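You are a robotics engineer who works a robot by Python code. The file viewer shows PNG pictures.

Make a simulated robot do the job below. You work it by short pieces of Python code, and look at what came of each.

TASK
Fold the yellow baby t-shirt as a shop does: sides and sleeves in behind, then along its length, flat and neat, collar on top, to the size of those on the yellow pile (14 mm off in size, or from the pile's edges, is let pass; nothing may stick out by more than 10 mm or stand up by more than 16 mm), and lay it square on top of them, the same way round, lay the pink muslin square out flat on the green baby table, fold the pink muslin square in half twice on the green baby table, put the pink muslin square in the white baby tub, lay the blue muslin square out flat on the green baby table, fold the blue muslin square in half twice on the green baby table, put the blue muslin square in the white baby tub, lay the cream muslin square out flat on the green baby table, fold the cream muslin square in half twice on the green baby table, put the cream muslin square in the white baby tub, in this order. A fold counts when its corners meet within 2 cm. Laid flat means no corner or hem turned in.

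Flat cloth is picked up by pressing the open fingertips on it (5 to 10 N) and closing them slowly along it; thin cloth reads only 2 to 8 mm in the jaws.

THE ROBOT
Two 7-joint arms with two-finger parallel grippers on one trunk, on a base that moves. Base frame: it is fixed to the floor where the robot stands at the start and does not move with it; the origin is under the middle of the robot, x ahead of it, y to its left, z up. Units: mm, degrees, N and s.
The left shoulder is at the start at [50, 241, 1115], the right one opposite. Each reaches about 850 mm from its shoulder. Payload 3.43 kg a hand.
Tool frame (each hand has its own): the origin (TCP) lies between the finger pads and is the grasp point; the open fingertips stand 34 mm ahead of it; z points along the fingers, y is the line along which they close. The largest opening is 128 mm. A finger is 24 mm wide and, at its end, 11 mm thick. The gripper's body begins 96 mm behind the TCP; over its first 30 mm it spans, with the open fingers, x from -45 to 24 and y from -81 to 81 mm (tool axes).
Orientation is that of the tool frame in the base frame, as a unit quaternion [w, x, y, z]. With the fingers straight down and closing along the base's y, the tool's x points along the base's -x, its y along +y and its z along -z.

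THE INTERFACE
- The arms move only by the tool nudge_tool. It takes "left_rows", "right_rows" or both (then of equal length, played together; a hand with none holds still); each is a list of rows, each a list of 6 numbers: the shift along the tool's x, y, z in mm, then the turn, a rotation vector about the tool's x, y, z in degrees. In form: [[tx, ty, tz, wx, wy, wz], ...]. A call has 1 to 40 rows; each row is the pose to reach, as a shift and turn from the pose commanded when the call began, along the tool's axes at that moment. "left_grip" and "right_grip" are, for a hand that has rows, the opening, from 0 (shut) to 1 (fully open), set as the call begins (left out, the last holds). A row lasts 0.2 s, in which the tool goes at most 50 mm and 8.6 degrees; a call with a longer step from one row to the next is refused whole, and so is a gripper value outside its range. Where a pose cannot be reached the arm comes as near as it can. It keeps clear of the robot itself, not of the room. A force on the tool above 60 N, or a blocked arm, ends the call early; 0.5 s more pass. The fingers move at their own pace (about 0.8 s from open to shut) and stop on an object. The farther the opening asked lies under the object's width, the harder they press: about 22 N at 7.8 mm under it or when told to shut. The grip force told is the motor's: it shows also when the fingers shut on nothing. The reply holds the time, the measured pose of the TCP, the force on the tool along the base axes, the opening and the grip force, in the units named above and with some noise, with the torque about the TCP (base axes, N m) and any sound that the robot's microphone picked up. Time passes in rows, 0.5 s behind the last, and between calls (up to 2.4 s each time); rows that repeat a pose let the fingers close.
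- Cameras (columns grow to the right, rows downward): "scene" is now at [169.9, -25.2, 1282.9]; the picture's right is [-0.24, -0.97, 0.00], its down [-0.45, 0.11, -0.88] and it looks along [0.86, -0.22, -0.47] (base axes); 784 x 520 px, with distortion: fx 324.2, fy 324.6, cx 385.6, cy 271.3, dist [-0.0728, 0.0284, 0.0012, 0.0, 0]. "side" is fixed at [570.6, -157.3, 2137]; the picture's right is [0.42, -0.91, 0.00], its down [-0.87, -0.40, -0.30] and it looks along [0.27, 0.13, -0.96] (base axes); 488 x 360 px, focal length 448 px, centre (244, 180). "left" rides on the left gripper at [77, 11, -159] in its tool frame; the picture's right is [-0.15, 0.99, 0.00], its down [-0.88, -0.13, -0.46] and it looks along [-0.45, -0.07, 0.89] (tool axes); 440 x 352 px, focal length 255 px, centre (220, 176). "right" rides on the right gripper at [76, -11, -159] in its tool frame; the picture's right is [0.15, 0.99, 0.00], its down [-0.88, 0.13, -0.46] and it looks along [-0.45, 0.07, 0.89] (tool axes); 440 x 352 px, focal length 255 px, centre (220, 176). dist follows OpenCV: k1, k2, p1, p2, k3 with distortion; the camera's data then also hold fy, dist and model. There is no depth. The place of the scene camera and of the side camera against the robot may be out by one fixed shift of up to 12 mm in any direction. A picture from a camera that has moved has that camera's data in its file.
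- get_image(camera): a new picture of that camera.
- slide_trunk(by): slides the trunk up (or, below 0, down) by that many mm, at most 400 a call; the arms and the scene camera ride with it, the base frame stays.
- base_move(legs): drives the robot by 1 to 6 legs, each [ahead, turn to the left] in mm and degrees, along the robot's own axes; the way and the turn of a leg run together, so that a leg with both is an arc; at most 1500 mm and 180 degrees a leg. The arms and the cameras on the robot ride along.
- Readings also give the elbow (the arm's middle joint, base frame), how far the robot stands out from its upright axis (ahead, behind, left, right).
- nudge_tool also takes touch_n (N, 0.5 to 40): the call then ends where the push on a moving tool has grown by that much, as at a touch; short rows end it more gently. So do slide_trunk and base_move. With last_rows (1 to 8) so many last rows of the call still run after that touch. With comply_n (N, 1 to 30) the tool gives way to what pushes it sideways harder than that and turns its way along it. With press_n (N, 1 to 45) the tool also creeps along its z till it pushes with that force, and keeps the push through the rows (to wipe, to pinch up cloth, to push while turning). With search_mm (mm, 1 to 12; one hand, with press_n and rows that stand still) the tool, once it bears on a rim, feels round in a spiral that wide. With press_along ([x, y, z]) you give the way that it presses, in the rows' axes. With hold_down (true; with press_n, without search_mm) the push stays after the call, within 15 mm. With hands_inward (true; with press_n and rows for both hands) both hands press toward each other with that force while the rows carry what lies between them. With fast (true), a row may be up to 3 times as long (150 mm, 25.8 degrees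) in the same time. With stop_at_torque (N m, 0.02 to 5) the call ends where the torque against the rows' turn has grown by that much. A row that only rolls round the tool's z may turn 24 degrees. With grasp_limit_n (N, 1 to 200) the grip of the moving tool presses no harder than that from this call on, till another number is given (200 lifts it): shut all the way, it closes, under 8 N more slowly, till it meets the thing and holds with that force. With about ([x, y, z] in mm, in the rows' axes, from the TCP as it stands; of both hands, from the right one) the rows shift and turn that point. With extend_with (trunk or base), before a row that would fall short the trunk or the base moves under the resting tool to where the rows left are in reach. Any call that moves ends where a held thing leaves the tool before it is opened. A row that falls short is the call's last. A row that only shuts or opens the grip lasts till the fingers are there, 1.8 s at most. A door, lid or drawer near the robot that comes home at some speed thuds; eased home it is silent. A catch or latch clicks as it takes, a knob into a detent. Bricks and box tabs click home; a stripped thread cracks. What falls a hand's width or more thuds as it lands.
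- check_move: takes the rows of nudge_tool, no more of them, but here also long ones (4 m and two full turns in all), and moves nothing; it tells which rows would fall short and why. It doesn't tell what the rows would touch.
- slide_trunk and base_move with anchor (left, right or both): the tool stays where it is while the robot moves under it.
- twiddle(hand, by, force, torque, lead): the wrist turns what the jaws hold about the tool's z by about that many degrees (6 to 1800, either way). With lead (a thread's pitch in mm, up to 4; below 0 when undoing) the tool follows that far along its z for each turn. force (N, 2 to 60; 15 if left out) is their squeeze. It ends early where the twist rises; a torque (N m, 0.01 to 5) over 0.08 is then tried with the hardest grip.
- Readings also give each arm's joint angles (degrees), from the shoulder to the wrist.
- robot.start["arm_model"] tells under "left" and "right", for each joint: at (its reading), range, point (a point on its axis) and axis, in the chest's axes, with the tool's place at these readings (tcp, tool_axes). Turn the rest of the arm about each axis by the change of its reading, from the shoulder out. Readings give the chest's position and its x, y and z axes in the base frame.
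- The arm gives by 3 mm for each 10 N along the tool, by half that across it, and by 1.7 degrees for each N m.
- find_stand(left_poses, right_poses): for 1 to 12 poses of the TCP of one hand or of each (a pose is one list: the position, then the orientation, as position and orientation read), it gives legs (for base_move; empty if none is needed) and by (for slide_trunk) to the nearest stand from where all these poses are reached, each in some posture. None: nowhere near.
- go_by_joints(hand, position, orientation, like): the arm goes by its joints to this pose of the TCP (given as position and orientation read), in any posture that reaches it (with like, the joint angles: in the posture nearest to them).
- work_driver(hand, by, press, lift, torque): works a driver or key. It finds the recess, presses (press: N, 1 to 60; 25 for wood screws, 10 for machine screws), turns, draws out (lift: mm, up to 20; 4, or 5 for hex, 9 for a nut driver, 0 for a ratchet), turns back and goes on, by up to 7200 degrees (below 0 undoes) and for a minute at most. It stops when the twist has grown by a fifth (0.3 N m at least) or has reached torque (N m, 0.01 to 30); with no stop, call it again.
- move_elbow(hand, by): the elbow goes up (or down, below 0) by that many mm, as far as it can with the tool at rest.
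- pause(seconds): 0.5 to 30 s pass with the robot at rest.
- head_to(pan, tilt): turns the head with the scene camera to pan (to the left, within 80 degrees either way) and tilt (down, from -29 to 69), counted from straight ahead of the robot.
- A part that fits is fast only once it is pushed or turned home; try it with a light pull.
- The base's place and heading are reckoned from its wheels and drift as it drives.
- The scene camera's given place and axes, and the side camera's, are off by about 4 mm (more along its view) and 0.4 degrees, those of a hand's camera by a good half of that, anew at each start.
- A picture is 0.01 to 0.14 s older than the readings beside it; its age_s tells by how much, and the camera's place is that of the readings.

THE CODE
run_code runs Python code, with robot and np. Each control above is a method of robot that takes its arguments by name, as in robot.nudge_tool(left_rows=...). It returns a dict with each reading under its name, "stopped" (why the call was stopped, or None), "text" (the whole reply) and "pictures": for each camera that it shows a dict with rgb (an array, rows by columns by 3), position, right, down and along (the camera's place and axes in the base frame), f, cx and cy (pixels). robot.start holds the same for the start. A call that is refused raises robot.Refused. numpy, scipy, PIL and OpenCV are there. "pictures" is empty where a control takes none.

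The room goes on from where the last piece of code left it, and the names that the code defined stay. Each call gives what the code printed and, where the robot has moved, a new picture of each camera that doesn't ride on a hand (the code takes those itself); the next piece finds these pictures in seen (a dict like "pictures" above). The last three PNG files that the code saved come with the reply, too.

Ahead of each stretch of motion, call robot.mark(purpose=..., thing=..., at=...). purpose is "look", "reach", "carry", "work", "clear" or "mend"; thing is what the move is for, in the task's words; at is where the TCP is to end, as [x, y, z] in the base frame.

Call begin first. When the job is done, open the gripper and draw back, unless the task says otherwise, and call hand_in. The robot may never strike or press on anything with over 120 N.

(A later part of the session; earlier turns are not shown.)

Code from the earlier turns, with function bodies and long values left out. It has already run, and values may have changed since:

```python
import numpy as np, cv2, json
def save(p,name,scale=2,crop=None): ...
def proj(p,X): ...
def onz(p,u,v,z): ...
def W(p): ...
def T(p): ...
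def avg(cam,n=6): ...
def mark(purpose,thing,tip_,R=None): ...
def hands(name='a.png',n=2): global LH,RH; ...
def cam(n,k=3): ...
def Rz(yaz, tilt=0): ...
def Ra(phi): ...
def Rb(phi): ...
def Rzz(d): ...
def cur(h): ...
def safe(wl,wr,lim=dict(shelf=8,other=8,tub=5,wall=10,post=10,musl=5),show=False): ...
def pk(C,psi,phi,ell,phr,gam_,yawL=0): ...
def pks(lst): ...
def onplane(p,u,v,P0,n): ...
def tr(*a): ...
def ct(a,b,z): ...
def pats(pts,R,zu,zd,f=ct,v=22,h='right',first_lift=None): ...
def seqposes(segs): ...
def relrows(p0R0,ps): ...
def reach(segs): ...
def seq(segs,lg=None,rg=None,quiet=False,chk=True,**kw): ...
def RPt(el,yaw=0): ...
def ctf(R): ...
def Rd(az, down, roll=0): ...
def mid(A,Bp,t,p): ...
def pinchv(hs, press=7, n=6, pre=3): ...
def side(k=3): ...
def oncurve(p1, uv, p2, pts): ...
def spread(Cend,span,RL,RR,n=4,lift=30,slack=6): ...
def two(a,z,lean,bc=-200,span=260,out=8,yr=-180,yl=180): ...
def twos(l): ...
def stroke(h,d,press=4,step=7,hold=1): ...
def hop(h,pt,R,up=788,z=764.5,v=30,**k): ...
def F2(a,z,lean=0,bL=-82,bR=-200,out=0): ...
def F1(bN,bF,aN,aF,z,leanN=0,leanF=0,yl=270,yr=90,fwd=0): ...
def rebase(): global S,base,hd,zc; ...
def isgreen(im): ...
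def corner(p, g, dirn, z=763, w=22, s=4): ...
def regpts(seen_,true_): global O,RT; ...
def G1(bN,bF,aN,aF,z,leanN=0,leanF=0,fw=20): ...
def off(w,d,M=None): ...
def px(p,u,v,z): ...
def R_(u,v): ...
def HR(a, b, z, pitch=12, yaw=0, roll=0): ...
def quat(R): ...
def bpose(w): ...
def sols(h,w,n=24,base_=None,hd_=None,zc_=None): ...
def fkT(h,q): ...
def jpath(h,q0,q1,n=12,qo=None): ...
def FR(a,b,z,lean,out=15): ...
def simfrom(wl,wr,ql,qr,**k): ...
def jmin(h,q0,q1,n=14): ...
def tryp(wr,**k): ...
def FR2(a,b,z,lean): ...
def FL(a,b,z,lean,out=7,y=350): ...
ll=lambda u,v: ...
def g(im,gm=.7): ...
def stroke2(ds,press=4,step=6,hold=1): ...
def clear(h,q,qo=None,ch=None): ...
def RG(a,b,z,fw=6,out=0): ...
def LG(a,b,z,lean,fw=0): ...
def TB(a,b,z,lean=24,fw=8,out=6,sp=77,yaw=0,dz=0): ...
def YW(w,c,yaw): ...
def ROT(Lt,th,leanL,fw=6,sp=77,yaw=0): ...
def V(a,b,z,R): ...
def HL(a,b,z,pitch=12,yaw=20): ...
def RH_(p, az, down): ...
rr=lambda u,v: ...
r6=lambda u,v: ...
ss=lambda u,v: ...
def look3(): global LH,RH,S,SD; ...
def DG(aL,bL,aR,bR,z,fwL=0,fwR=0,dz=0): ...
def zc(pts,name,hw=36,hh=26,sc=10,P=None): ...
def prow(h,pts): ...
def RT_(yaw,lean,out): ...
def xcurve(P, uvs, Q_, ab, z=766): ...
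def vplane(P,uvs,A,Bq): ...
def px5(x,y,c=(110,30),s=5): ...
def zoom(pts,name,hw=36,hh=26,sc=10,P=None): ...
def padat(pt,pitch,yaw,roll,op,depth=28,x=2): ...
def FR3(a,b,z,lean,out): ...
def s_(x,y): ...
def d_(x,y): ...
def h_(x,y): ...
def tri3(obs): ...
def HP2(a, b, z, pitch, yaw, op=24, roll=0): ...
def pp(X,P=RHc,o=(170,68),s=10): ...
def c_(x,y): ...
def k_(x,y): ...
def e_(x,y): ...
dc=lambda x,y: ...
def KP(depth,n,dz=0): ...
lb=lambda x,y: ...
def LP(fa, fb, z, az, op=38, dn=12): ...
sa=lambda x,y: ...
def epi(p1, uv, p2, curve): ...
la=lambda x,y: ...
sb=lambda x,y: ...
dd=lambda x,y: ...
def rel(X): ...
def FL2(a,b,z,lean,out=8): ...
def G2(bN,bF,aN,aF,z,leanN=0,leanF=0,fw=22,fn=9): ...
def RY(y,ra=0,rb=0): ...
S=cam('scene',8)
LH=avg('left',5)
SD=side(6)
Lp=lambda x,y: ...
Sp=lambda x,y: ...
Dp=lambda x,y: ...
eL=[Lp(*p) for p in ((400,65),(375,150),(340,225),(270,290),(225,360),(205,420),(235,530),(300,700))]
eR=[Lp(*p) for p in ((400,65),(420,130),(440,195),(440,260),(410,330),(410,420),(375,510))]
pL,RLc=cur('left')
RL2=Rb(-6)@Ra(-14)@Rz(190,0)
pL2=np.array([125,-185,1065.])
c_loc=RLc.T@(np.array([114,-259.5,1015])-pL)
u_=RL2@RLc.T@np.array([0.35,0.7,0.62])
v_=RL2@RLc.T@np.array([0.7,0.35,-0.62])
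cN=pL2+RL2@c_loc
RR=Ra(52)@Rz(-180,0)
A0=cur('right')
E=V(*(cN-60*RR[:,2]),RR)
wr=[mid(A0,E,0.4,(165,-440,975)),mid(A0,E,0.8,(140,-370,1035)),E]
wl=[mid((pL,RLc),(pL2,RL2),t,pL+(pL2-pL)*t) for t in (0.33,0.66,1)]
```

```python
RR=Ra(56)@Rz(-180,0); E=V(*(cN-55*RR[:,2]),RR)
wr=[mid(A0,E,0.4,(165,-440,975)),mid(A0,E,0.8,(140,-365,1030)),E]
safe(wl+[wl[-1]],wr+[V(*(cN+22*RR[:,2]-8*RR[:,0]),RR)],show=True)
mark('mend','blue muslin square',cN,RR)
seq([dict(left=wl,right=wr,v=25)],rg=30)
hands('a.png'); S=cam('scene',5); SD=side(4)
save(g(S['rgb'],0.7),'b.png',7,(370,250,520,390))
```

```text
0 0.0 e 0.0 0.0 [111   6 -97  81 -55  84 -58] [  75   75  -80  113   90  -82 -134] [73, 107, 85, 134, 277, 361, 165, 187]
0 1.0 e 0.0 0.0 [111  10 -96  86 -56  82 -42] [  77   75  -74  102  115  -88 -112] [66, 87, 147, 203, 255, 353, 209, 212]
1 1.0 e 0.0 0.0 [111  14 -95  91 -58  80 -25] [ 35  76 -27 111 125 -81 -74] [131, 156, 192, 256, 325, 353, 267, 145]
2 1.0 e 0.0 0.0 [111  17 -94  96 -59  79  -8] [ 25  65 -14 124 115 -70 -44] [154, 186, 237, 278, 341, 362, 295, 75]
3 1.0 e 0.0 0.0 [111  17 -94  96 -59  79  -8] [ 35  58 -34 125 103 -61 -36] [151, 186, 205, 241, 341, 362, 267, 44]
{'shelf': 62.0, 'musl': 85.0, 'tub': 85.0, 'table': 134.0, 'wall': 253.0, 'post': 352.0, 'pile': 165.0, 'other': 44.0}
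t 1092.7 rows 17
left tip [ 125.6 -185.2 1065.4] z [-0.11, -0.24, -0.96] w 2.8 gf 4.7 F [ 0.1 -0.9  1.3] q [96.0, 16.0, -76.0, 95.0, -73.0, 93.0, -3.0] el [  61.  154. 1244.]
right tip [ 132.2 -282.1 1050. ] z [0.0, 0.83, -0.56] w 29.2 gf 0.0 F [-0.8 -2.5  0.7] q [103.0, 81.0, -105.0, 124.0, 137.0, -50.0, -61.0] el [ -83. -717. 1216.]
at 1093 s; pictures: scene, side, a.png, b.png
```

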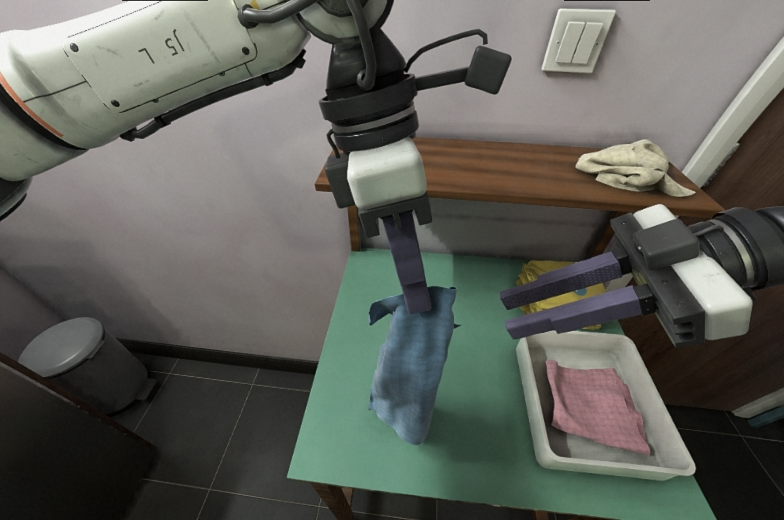

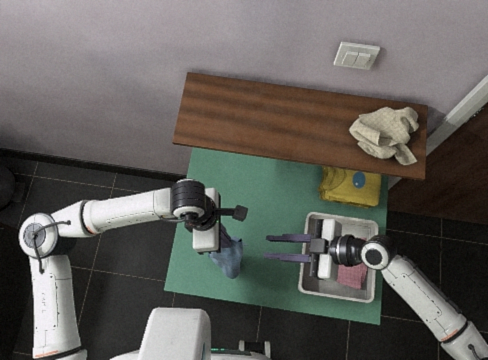

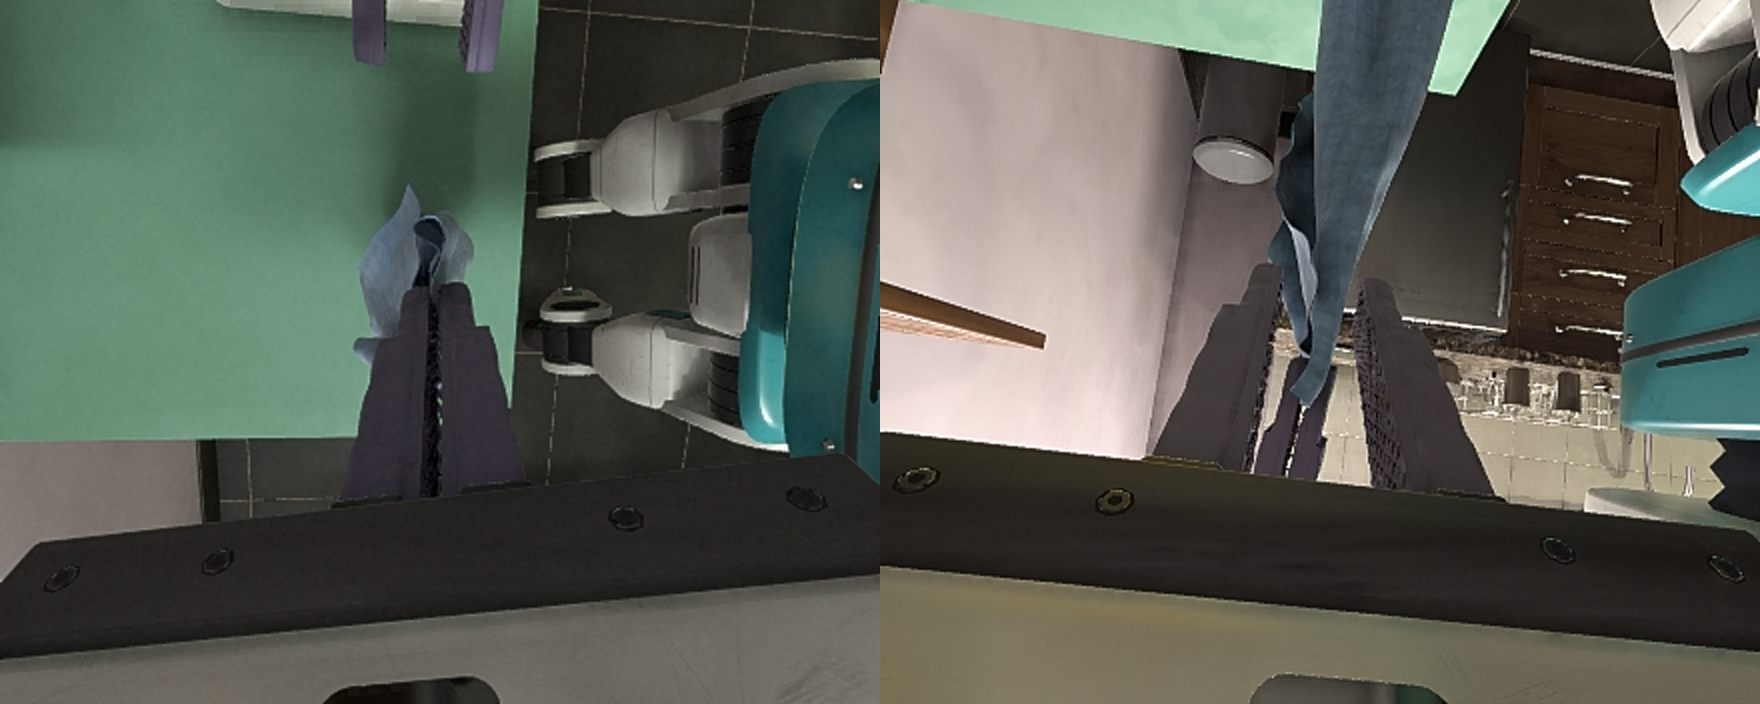

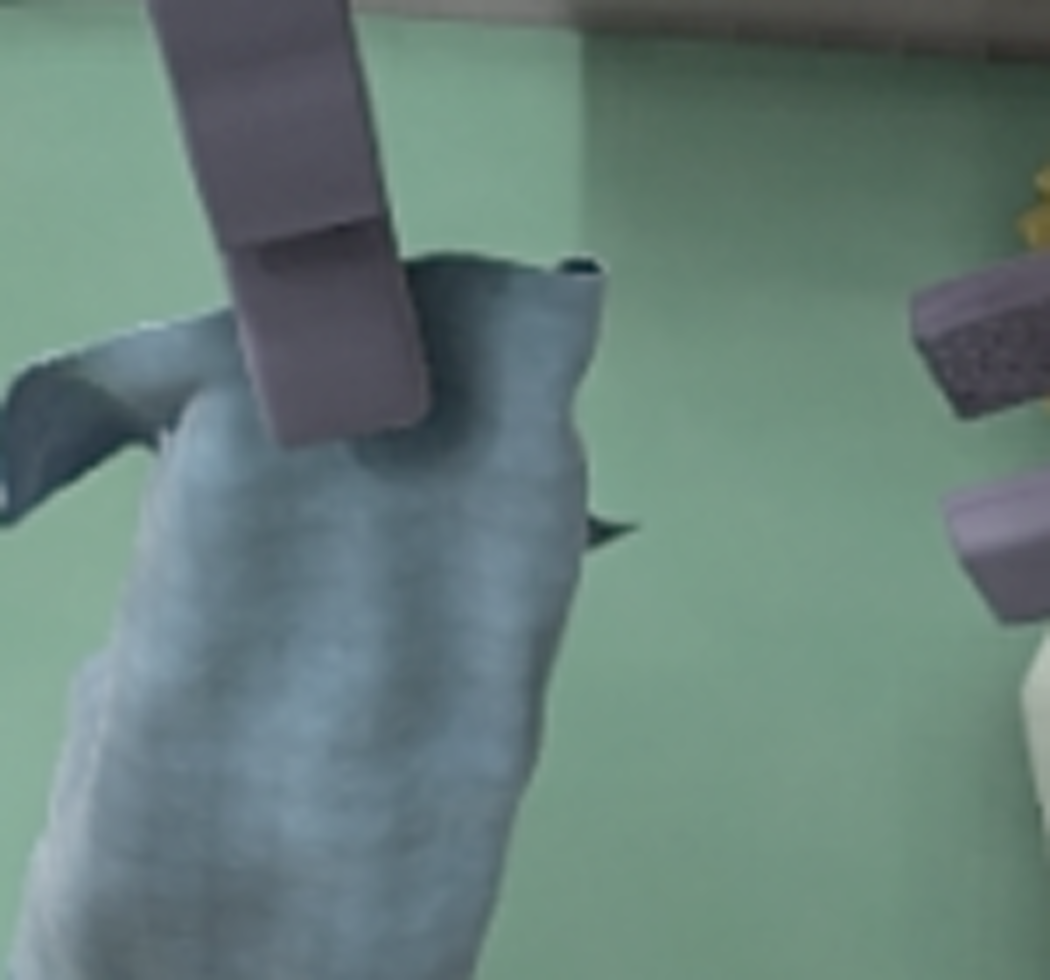

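```python
RH=avg('right',5); LH=avg('left',5); S=cam('scene',4)
save(g(RH['rgb'],0.6),'a.png',6.5,(170,50,290,210))
save(g(LH['rgb'],0.55),'b.png',10,(165,82,255,185))
c3=tri3([(S,(461,325.3)),(LH,(204.5,92))]); print(c3, proj(RH,W(c3[0])))
print('loop',tri3([(S,(455.5,288.5)),(LH,(213,107.5))]))
```

```text
(array([ 136.8, -236.3, 1020.5]), [1.2, 1.2]) [[216.3 130.6]]
loop (array([ 134.8, -219.8, 1086.6]), [0.7, 0.7])
at 1093 s; pictures: a.png, b.png
```

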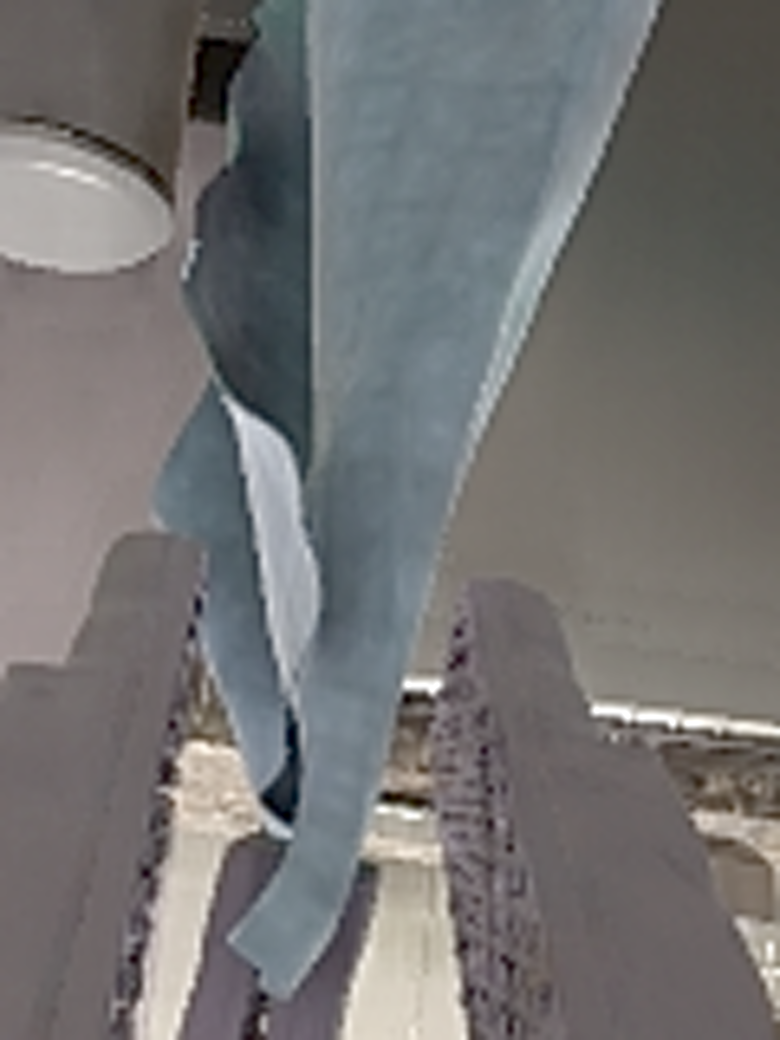

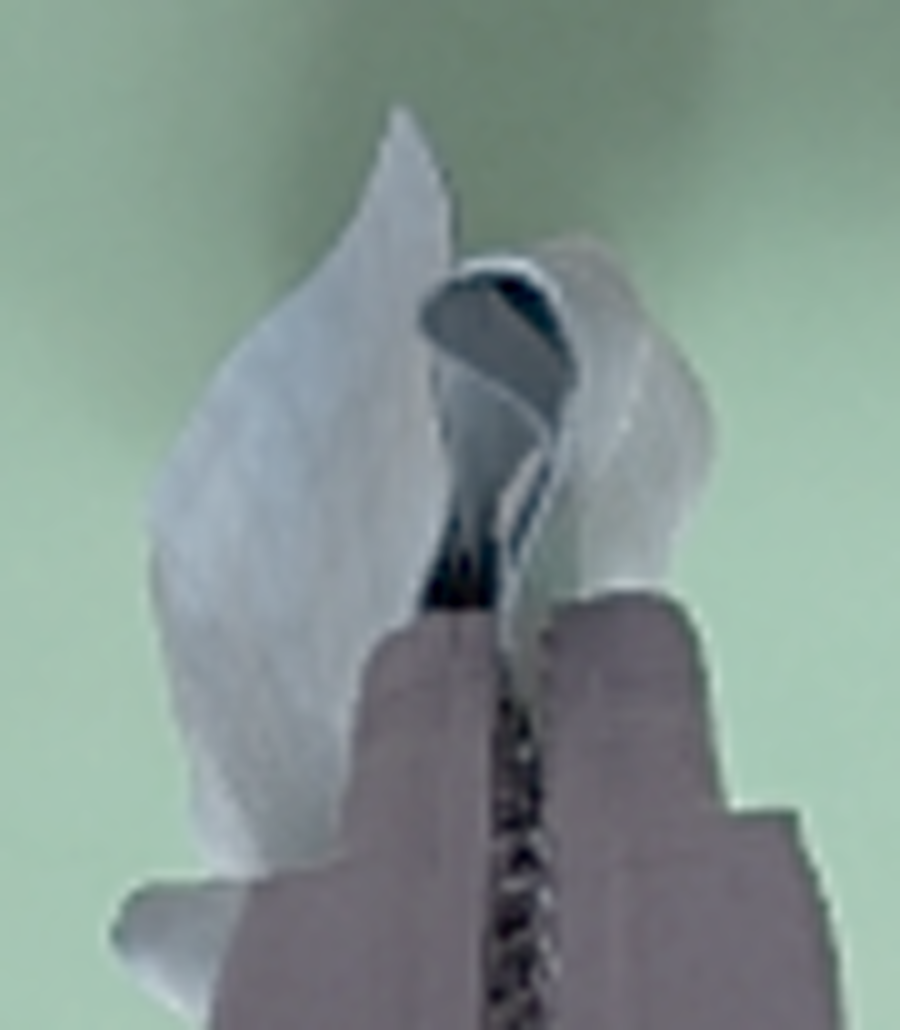

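```python
Lp=lambda x,y:(165+x/10,82+y/10); Rp_=lambda x,y:(170+x/6.5,50+y/6.5)
print('tip',[tri3([(RH,Rp_(*q)),(LH,Lp(400,105))]) for q in ((295,450),(305,520),(320,580))])
outer=[Rp_(*q) for q in ((320,590),(305,520),(290,445),(260,415),(225,395),(205,340),(185,280),(200,200),(232,160),(235,90))]
inner=[Rp_(*q) for q in ((305,520),(320,590),(305,650),(298,700),(295,760),(290,830))]
for q in ((375,180),(340,245),(280,305),(220,370),(175,440),(150,510),(165,650)):
    try: print('outer',q,epi(LH,Lp(*q),RH,outer))
    except Exception as e: print(q,'-')
for q in ((425,150),(448,210),(450,270),(435,380),(447,470),(425,590)):
    try: print('inner',q,epi(LH,Lp(*q),RH,inner))
    except Exception as e: print(q,'-')
tube=[Rp_(*q) for q in ((400,0),(400,300),(370,600),(330,850))]
for q in ((540,245),(590,238),(635,290)):
    print('tube',q,[T(onz(LH,*Lp(*q),z)).round(0).tolist() for z in (1030,1000,950)])
```

```text
tip [(array([ 137.5, -235.7, 1008.8]), [1.7, 1.7]), (array([ 136.4, -234.8, 1019.3]), [0.1, 0.1]), (array([ 134.9, -234. , 1028.1]), [2.1, 2.1])]
outer (375, 180) (array([ 138.3, -228.5, 1010.3]), 0.0)
outer (340, 245) (array([ 141.3, -222.6, 1002.3]), 0.1)
outer (280, 305) (array([ 147.3, -216.6,  996.2]), 0.0)
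outer (220, 370) (array([ 153.5, -209.8,  988.6]), 0.0)
outer (175, 440) (array([ 158.6, -201.9,  975.7]), 0.0)
outer (150, 510) (array([ 161.9, -193.5,  966.2]), 0.0)
outer (165, 650) (array([ 160.4, -177. ,  964. ]), 0.0)
inner (425, 150) (array([ 134.4, -230.5, 1022.9]), 0.0)
inner (448, 210) (array([ 132.9, -224.7, 1033.9]), 0.0)
inner (450, 270) (array([ 132.1, -219.8, 1025.5]), 0.0)
inner (435, 380) (array([ 132.9, -209.7, 1019.3]), 0.0)
inner (447, 470) (array([ 131.7, -201.2, 1019.4]), 0.1)
inner (425, 590) (array([ 133. , -188.8, 1011. ]), 0.0)
tube (540, 245) [[124.0, -222.0, 1030.0], [121.0, -223.0, 1000.0], [115.0, -225.0, 950.0]]
tube (590, 238) [[120.0, -223.0, 1030.0], [116.0, -224.0, 1000.0], [109.0, -226.0, 950.0]]
tube (635, 290) [[115.0, -218.0, 1030.0], [111.0, -219.0, 1000.0], [103.0, -220.0, 950.0]]
at 1093 s; pictures: none, as the robot has not moved
```

```python
zz=RR[:,2]; uu=-RR[:,0]; c0=np.array([0,-235,1019.])+9*uu
P=lambda a,d: V(a,*(c0+d*zz)[1:],RR)
wr=[P(137,-12),P(138,4),P(146,13),P(153,24)]
safe(None,wr)
seq([dict(right=wr,v=10)],rg=22)
RH=avg('right',3); LH=avg('left',3); S=cam('scene',3)
save(g(RH['rgb'],0.6),'a.png',6.5,(160,70,290,210))
save(g(LH['rgb'],0.55),'b.png',7,(140,50,270,185))
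save(g(S['rgb'],0.7),'c.png',7,(370,250,520,390))
```

```text
{'shelf': 130.0, 'musl': 165.0, 'tub': 205.0, 'table': 241.0, 'wall': 335.0, 'post': 360.0, 'pile': 254.0, 'other': 42.0}
t 1095.7 rows 11
right tip [ 152.8 -209.2 1013.4] z [-0.01, 0.83, -0.56] w 22.2 gf 0.0 F [ 0.1 -1.3  0.3] q [102.0, 66.0, -112.0, 120.0, 135.0, -35.0, -59.0] el [  -8. -678. 1227.]
at 1096 s; pictures: scene, side, a.png, b.png, c.png
```

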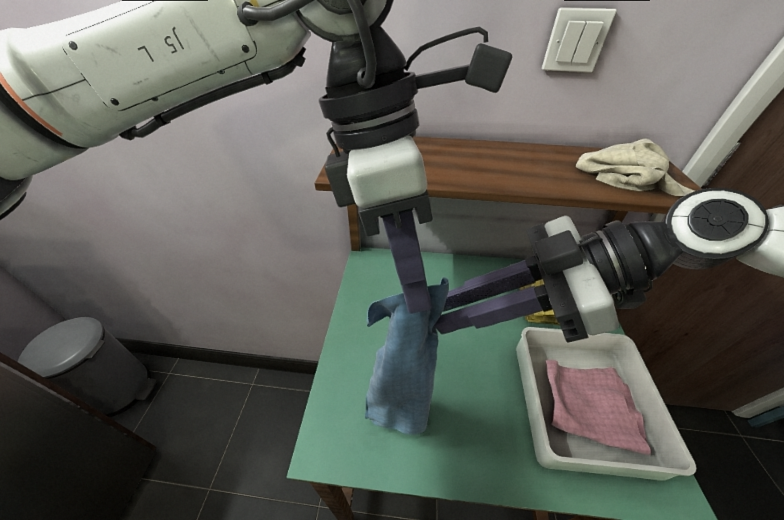

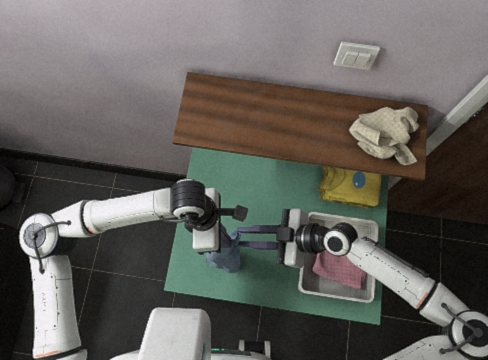

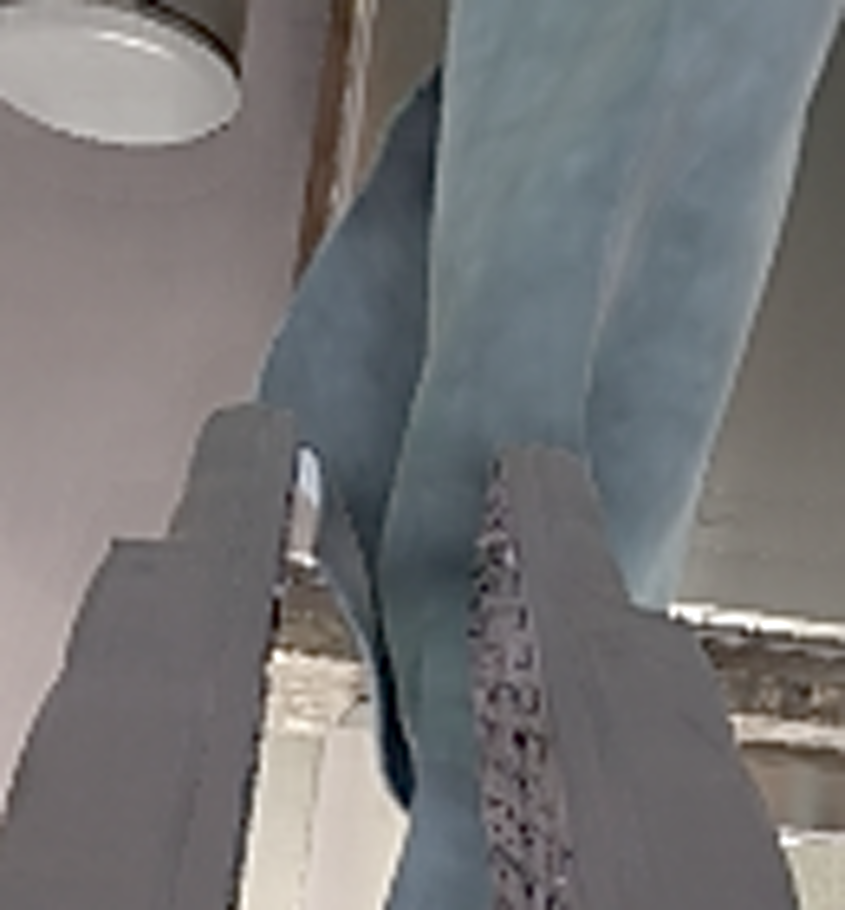

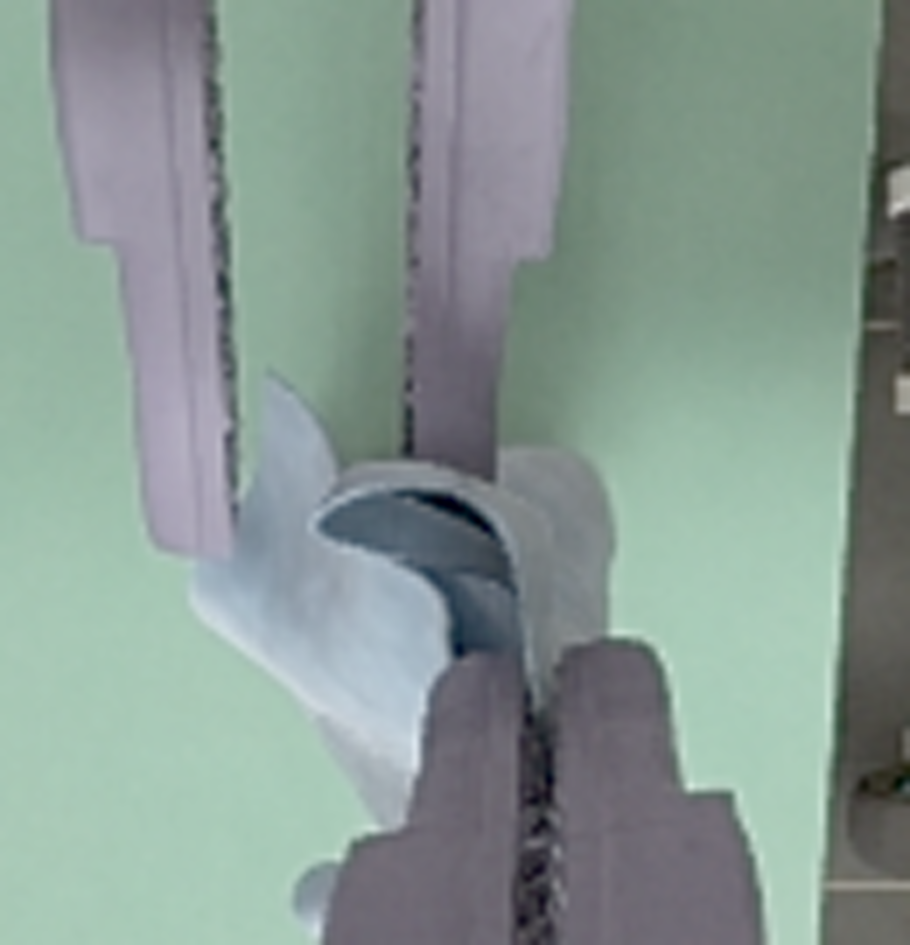

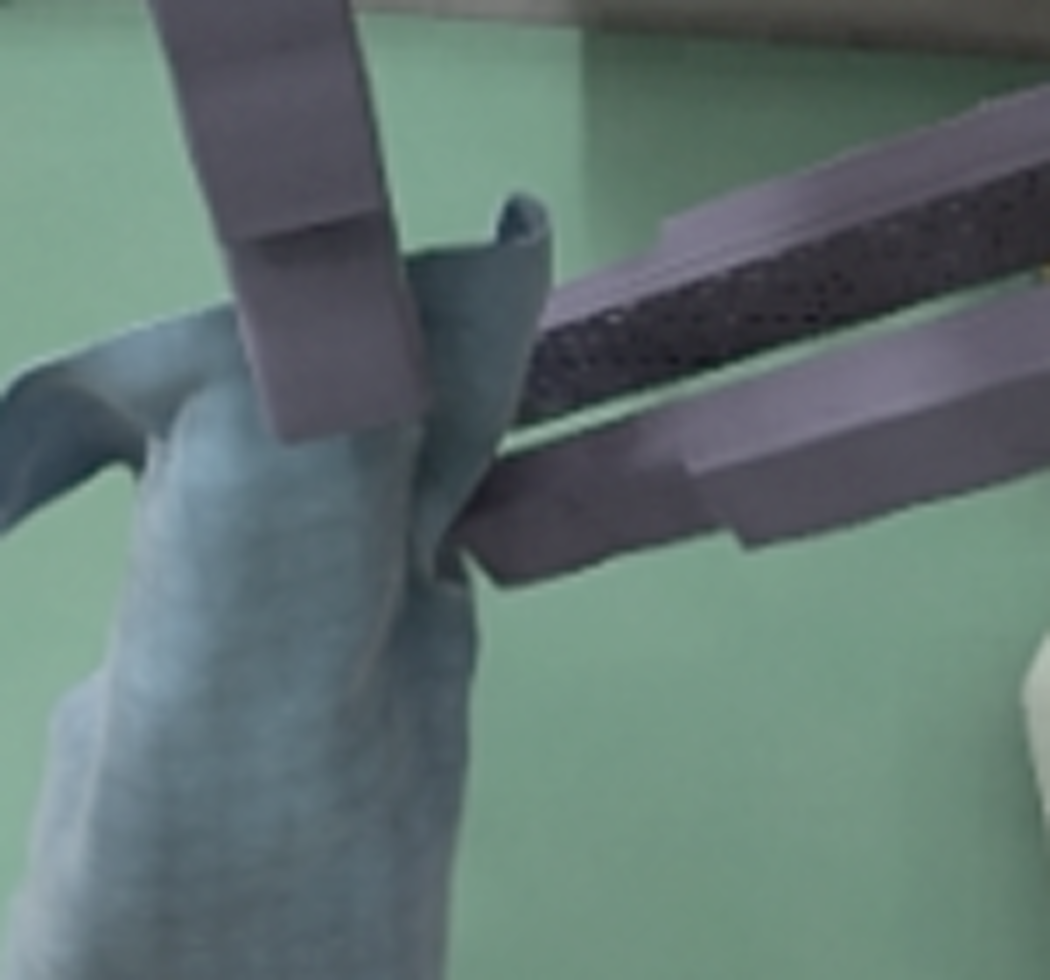

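```python
RR2=Ra(80)@Rz(-180,0)
wr=[V(146,-219,1016,Ra(64)@Rz(-180,0)),V(141,-227,1018,RR2)]
safe(None,wr,show=True); print(reach([dict(right=wr,v=10)]))
seq([dict(right=wr,v=10,w=5)])
RH=avg('right',3); LH=avg('left',3); S=cam('scene',3)
save(g(RH['rgb'],0.6),'a.png',6.5,(160,70,290,210))
save(g(LH['rgb'],0.55),'b.png',7,(140,50,270,185))
save(g(S['rgb'],0.7),'c.png',7,(370,250,520,390))
```

```text
0 0.0 e 0.0 0.0 [112  17 -94  95 -59  79  -9] [ 76  67 -82 121 121 -43 -48] [129, 164, 204, 241, 334, 360, 253, 45]
0 1.0 e 0.0 0.0 [112  17 -94  95 -59  79  -9] [ 24  55 -24 121 108 -62 -47] [137, 172, 179, 237, 339, 360, 238, 47]
1 1.0 e 0.0 0.0 [112  17 -94  95 -59  79  -9] [  5  39  -4 116 112 -70 -62] [142, 177, 124, 182, 339, 360, 206, 49]
{'shelf': 129.0, 'musl': 164.0, 'tub': 124.0, 'table': 182.0, 'wall': 334.0, 'post': 360.0, 'pile': 206.0, 'other': 45.0}
(6, 'every row is in reach')
t 1099.0 rows 7
right tip [ 140.4 -226.6 1018.1] z [-0.01, 0.99, -0.17] w 22.2 gf 0.1 F [-0.8 -1.   2.3] q [57.0, 73.0, -80.0, 116.0, 165.0, -40.0, -102.0] el [ -58. -701. 1150.]
at 1099 s; pictures: scene, side, a.png, b.png, c.png
```

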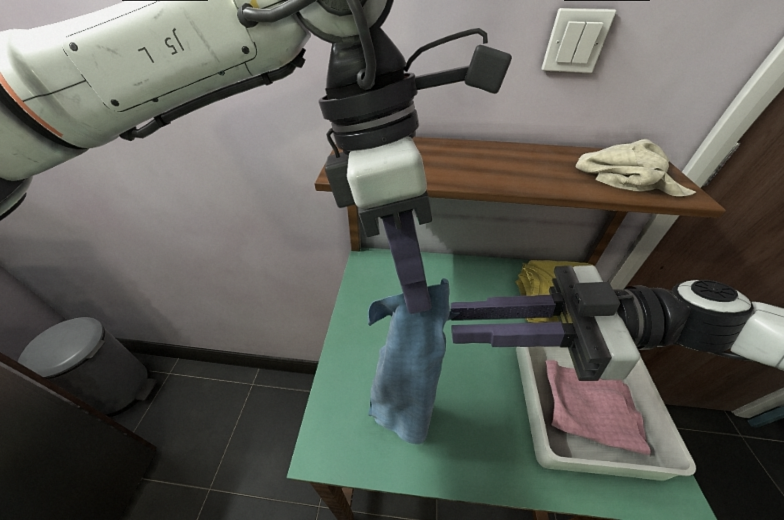

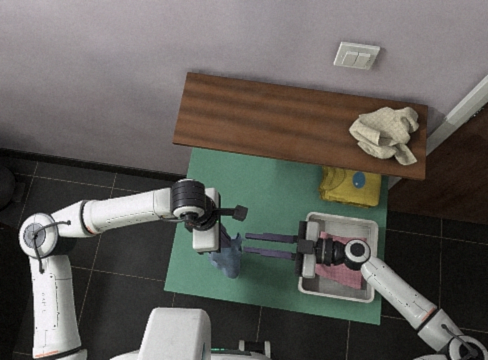

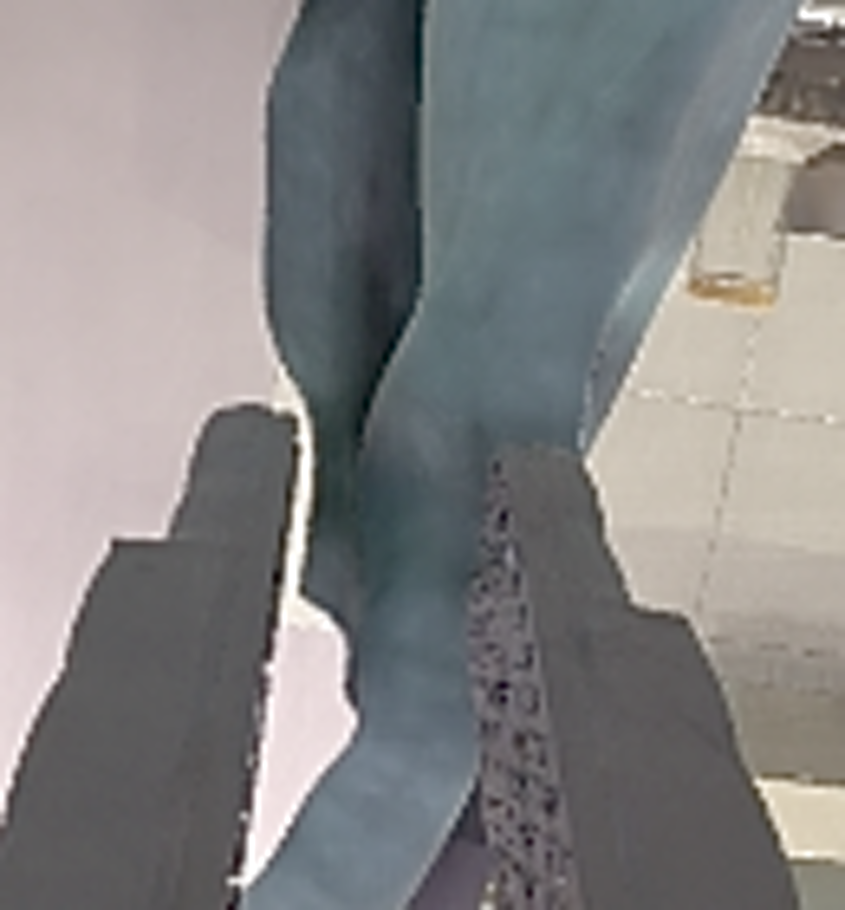

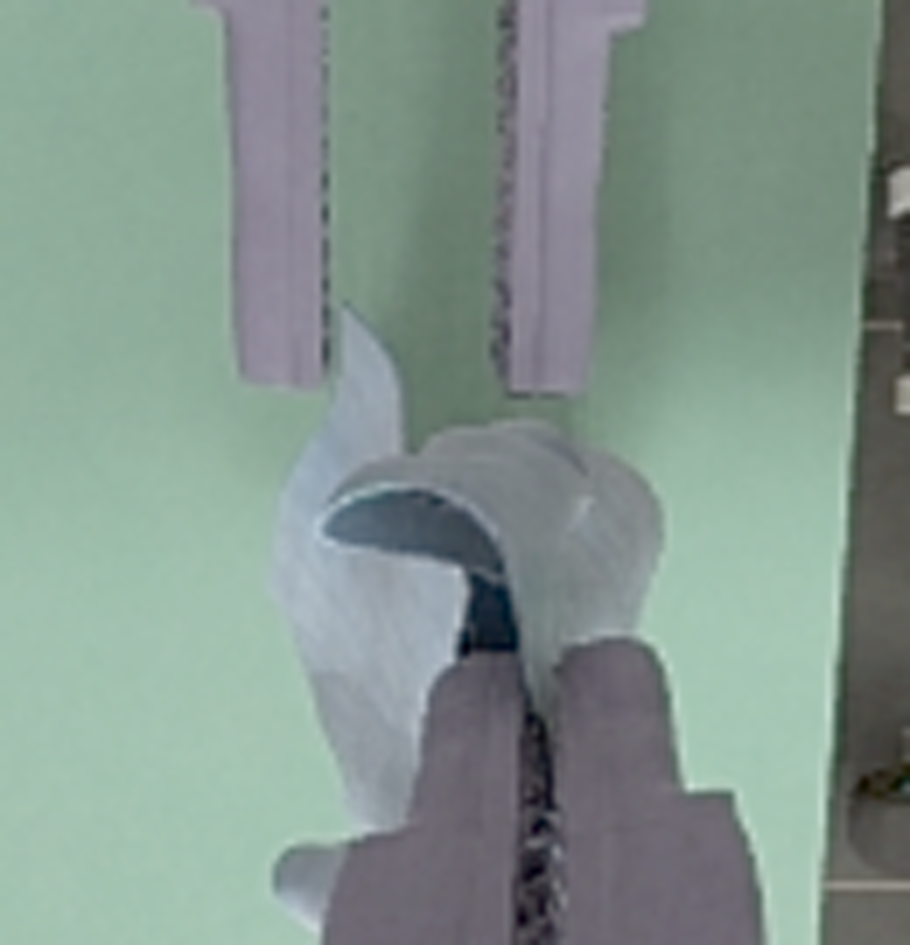

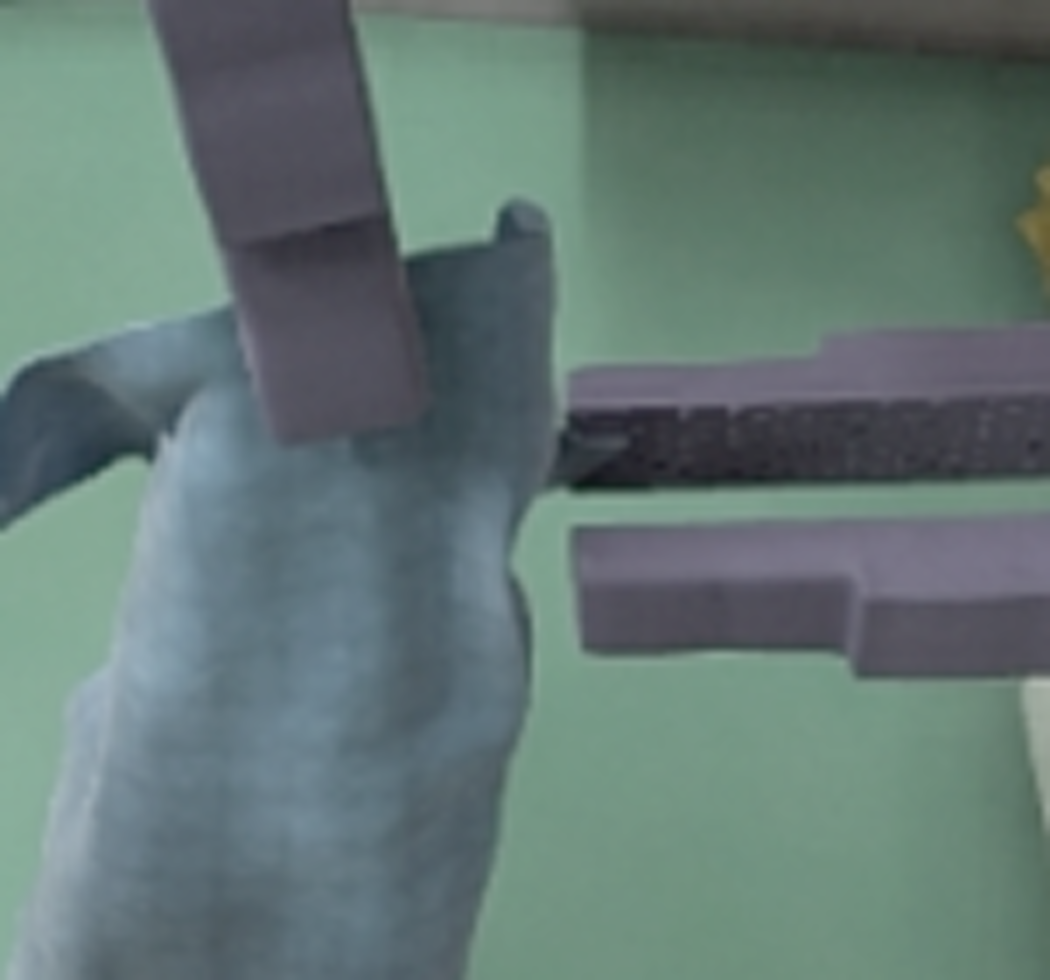

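```python
wr=[V(153,-227,1020,RR2),V(156,-219,1019,RR2)]
seq([dict(right=wr,v=8)])
RH=avg('right',3); LH=avg('left',3); S=cam('scene',3)
save(g(RH['rgb'],0.6),'a.png',6.5,(160,70,290,210))
save(g(LH['rgb'],0.55),'b.png',7,(140,50,270,185))
save(g(S['rgb'],0.7),'c.png',7,(370,250,520,390))
```

```text
t 1100.4 rows 5
right tip [ 155.6 -218.7 1019.7] z [-0.0, 0.99, -0.17] w 22.2 gf 0.1 F [-1.4 -1.7  0.1] q [48.0, 69.0, -68.0, 113.0, 158.0, -41.0, -95.0] el [ -51. -693. 1128.]
at 1101 s; pictures: scene, side, a.png, b.png, c.png
```

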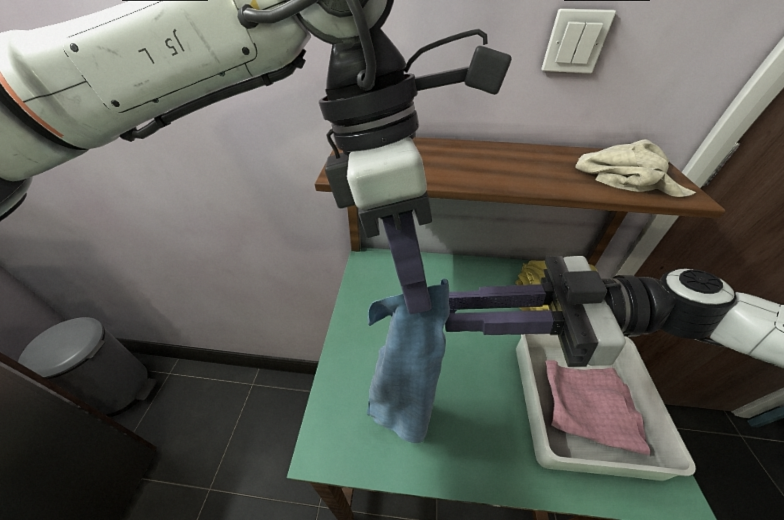

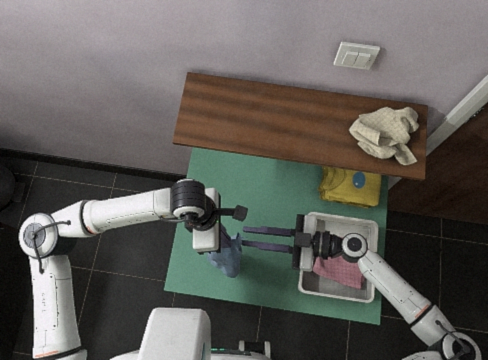

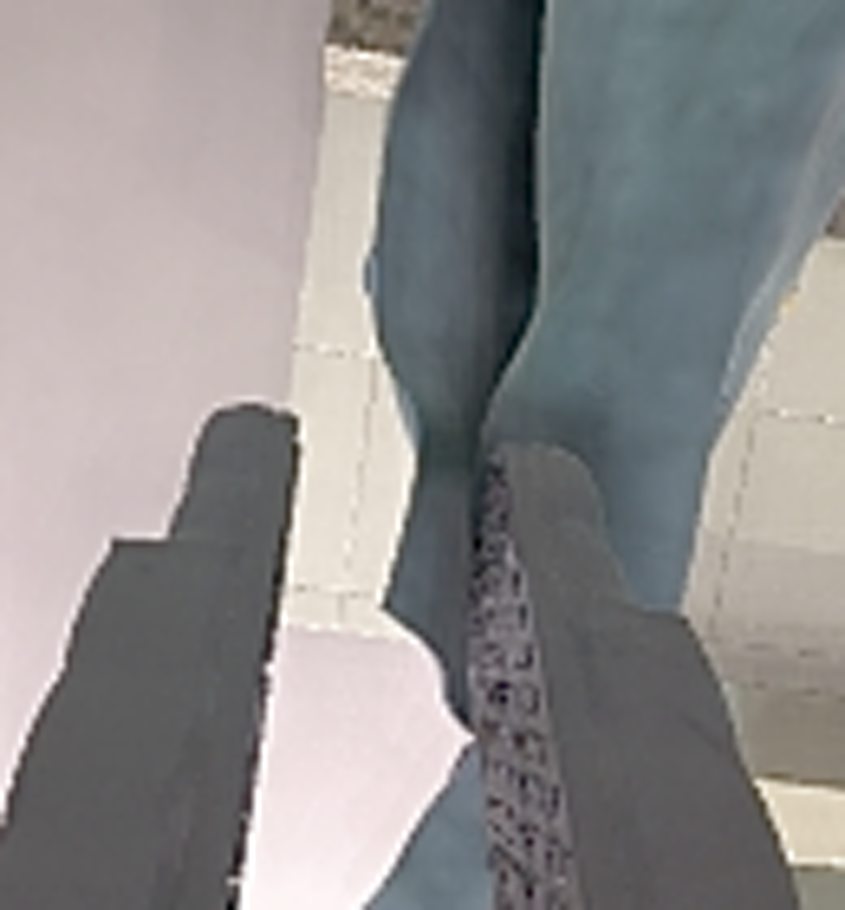

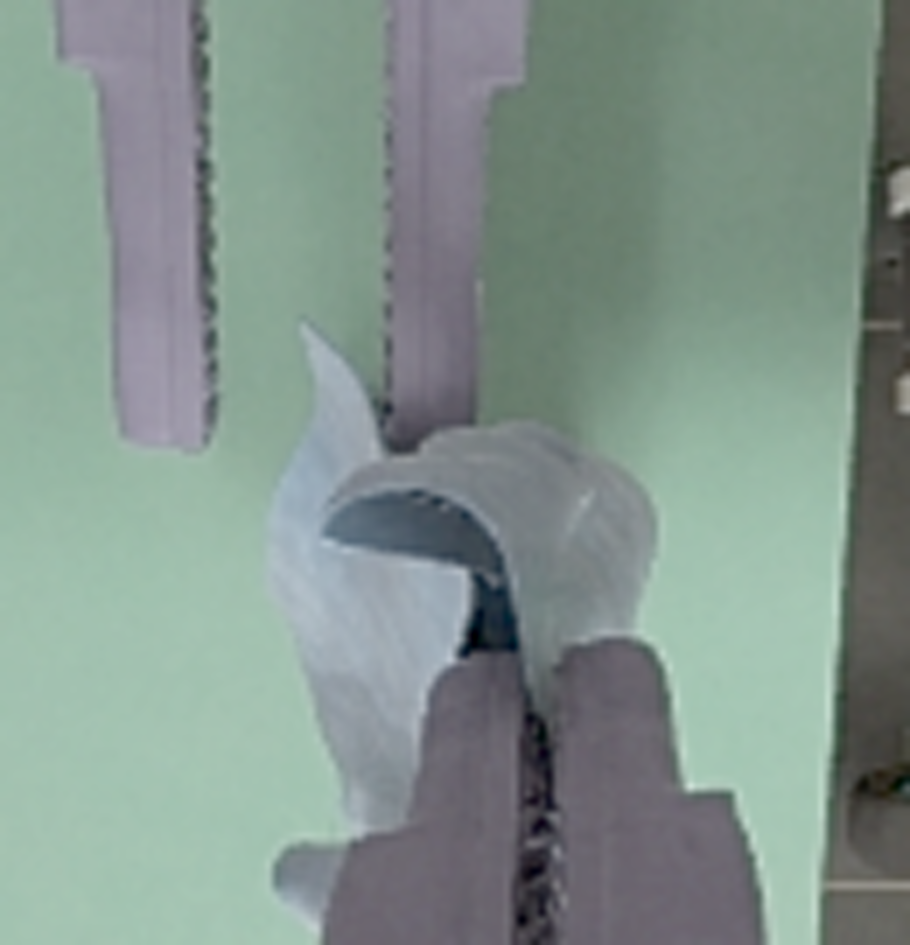

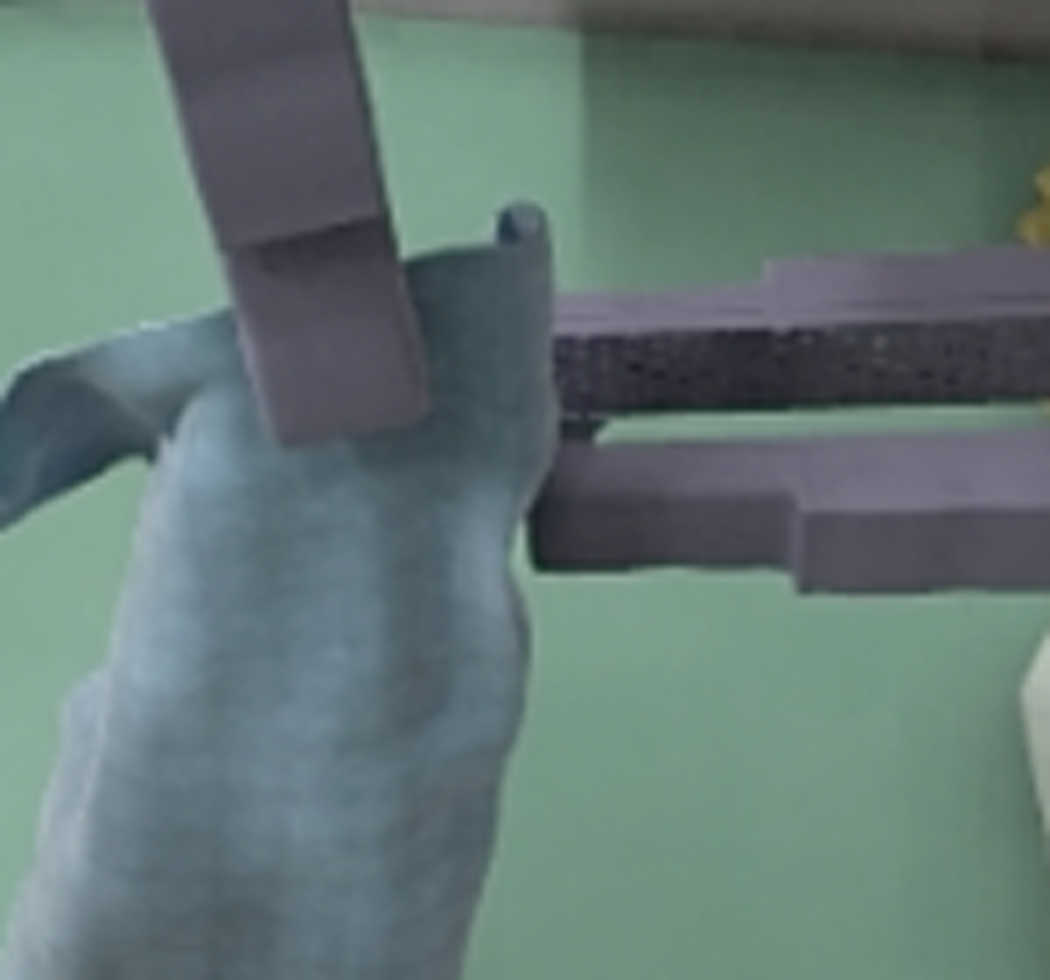

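```python
seq([dict(right=[V(154,-218,1019,RR2)],hold=3)],rg=0,grasp_limit_n=200)
LH=avg('left',2); save(g(LH['rgb'],0.55),'c.png',7,(140,50,270,185))
wr=[V(158,-240,1026,Ra(72)@Rz(-180,0)),V(158,-268,1042,Ra(60)@Rz(-180,0))]
seq([dict(right=wr,v=12,w=5)])
RH=avg('right',3); LH=avg('left',3); S=cam('scene',3)
hands('a.png')
save(g(S['rgb'],0.7),'b.png',6,(360,250,540,410))
```

```text
t 1102.1 rows 6
right tip [ 153.9 -218.  1019. ] z [-0.01, 0.99, -0.17] w 1.8 gf 22.0 F [-1.3 -0.5  1.4] q [44.0, 69.0, -63.0, 113.0, 155.0, -41.0, -92.0] el [ -55. -692. 1120.]
t 1103.9 rows 7
right tip [ 157.1 -267.  1041.9] z [-0.01, 0.87, -0.5] w 1.8 gf 22.3 F [-2.3  3.6  1.8] q [59.0, 75.0, -61.0, 118.0, 132.0, -53.0, -60.0] el [ -61. -705. 1166.]
at 1105 s; pictures: scene, side, c.png, a.png, b.png
```

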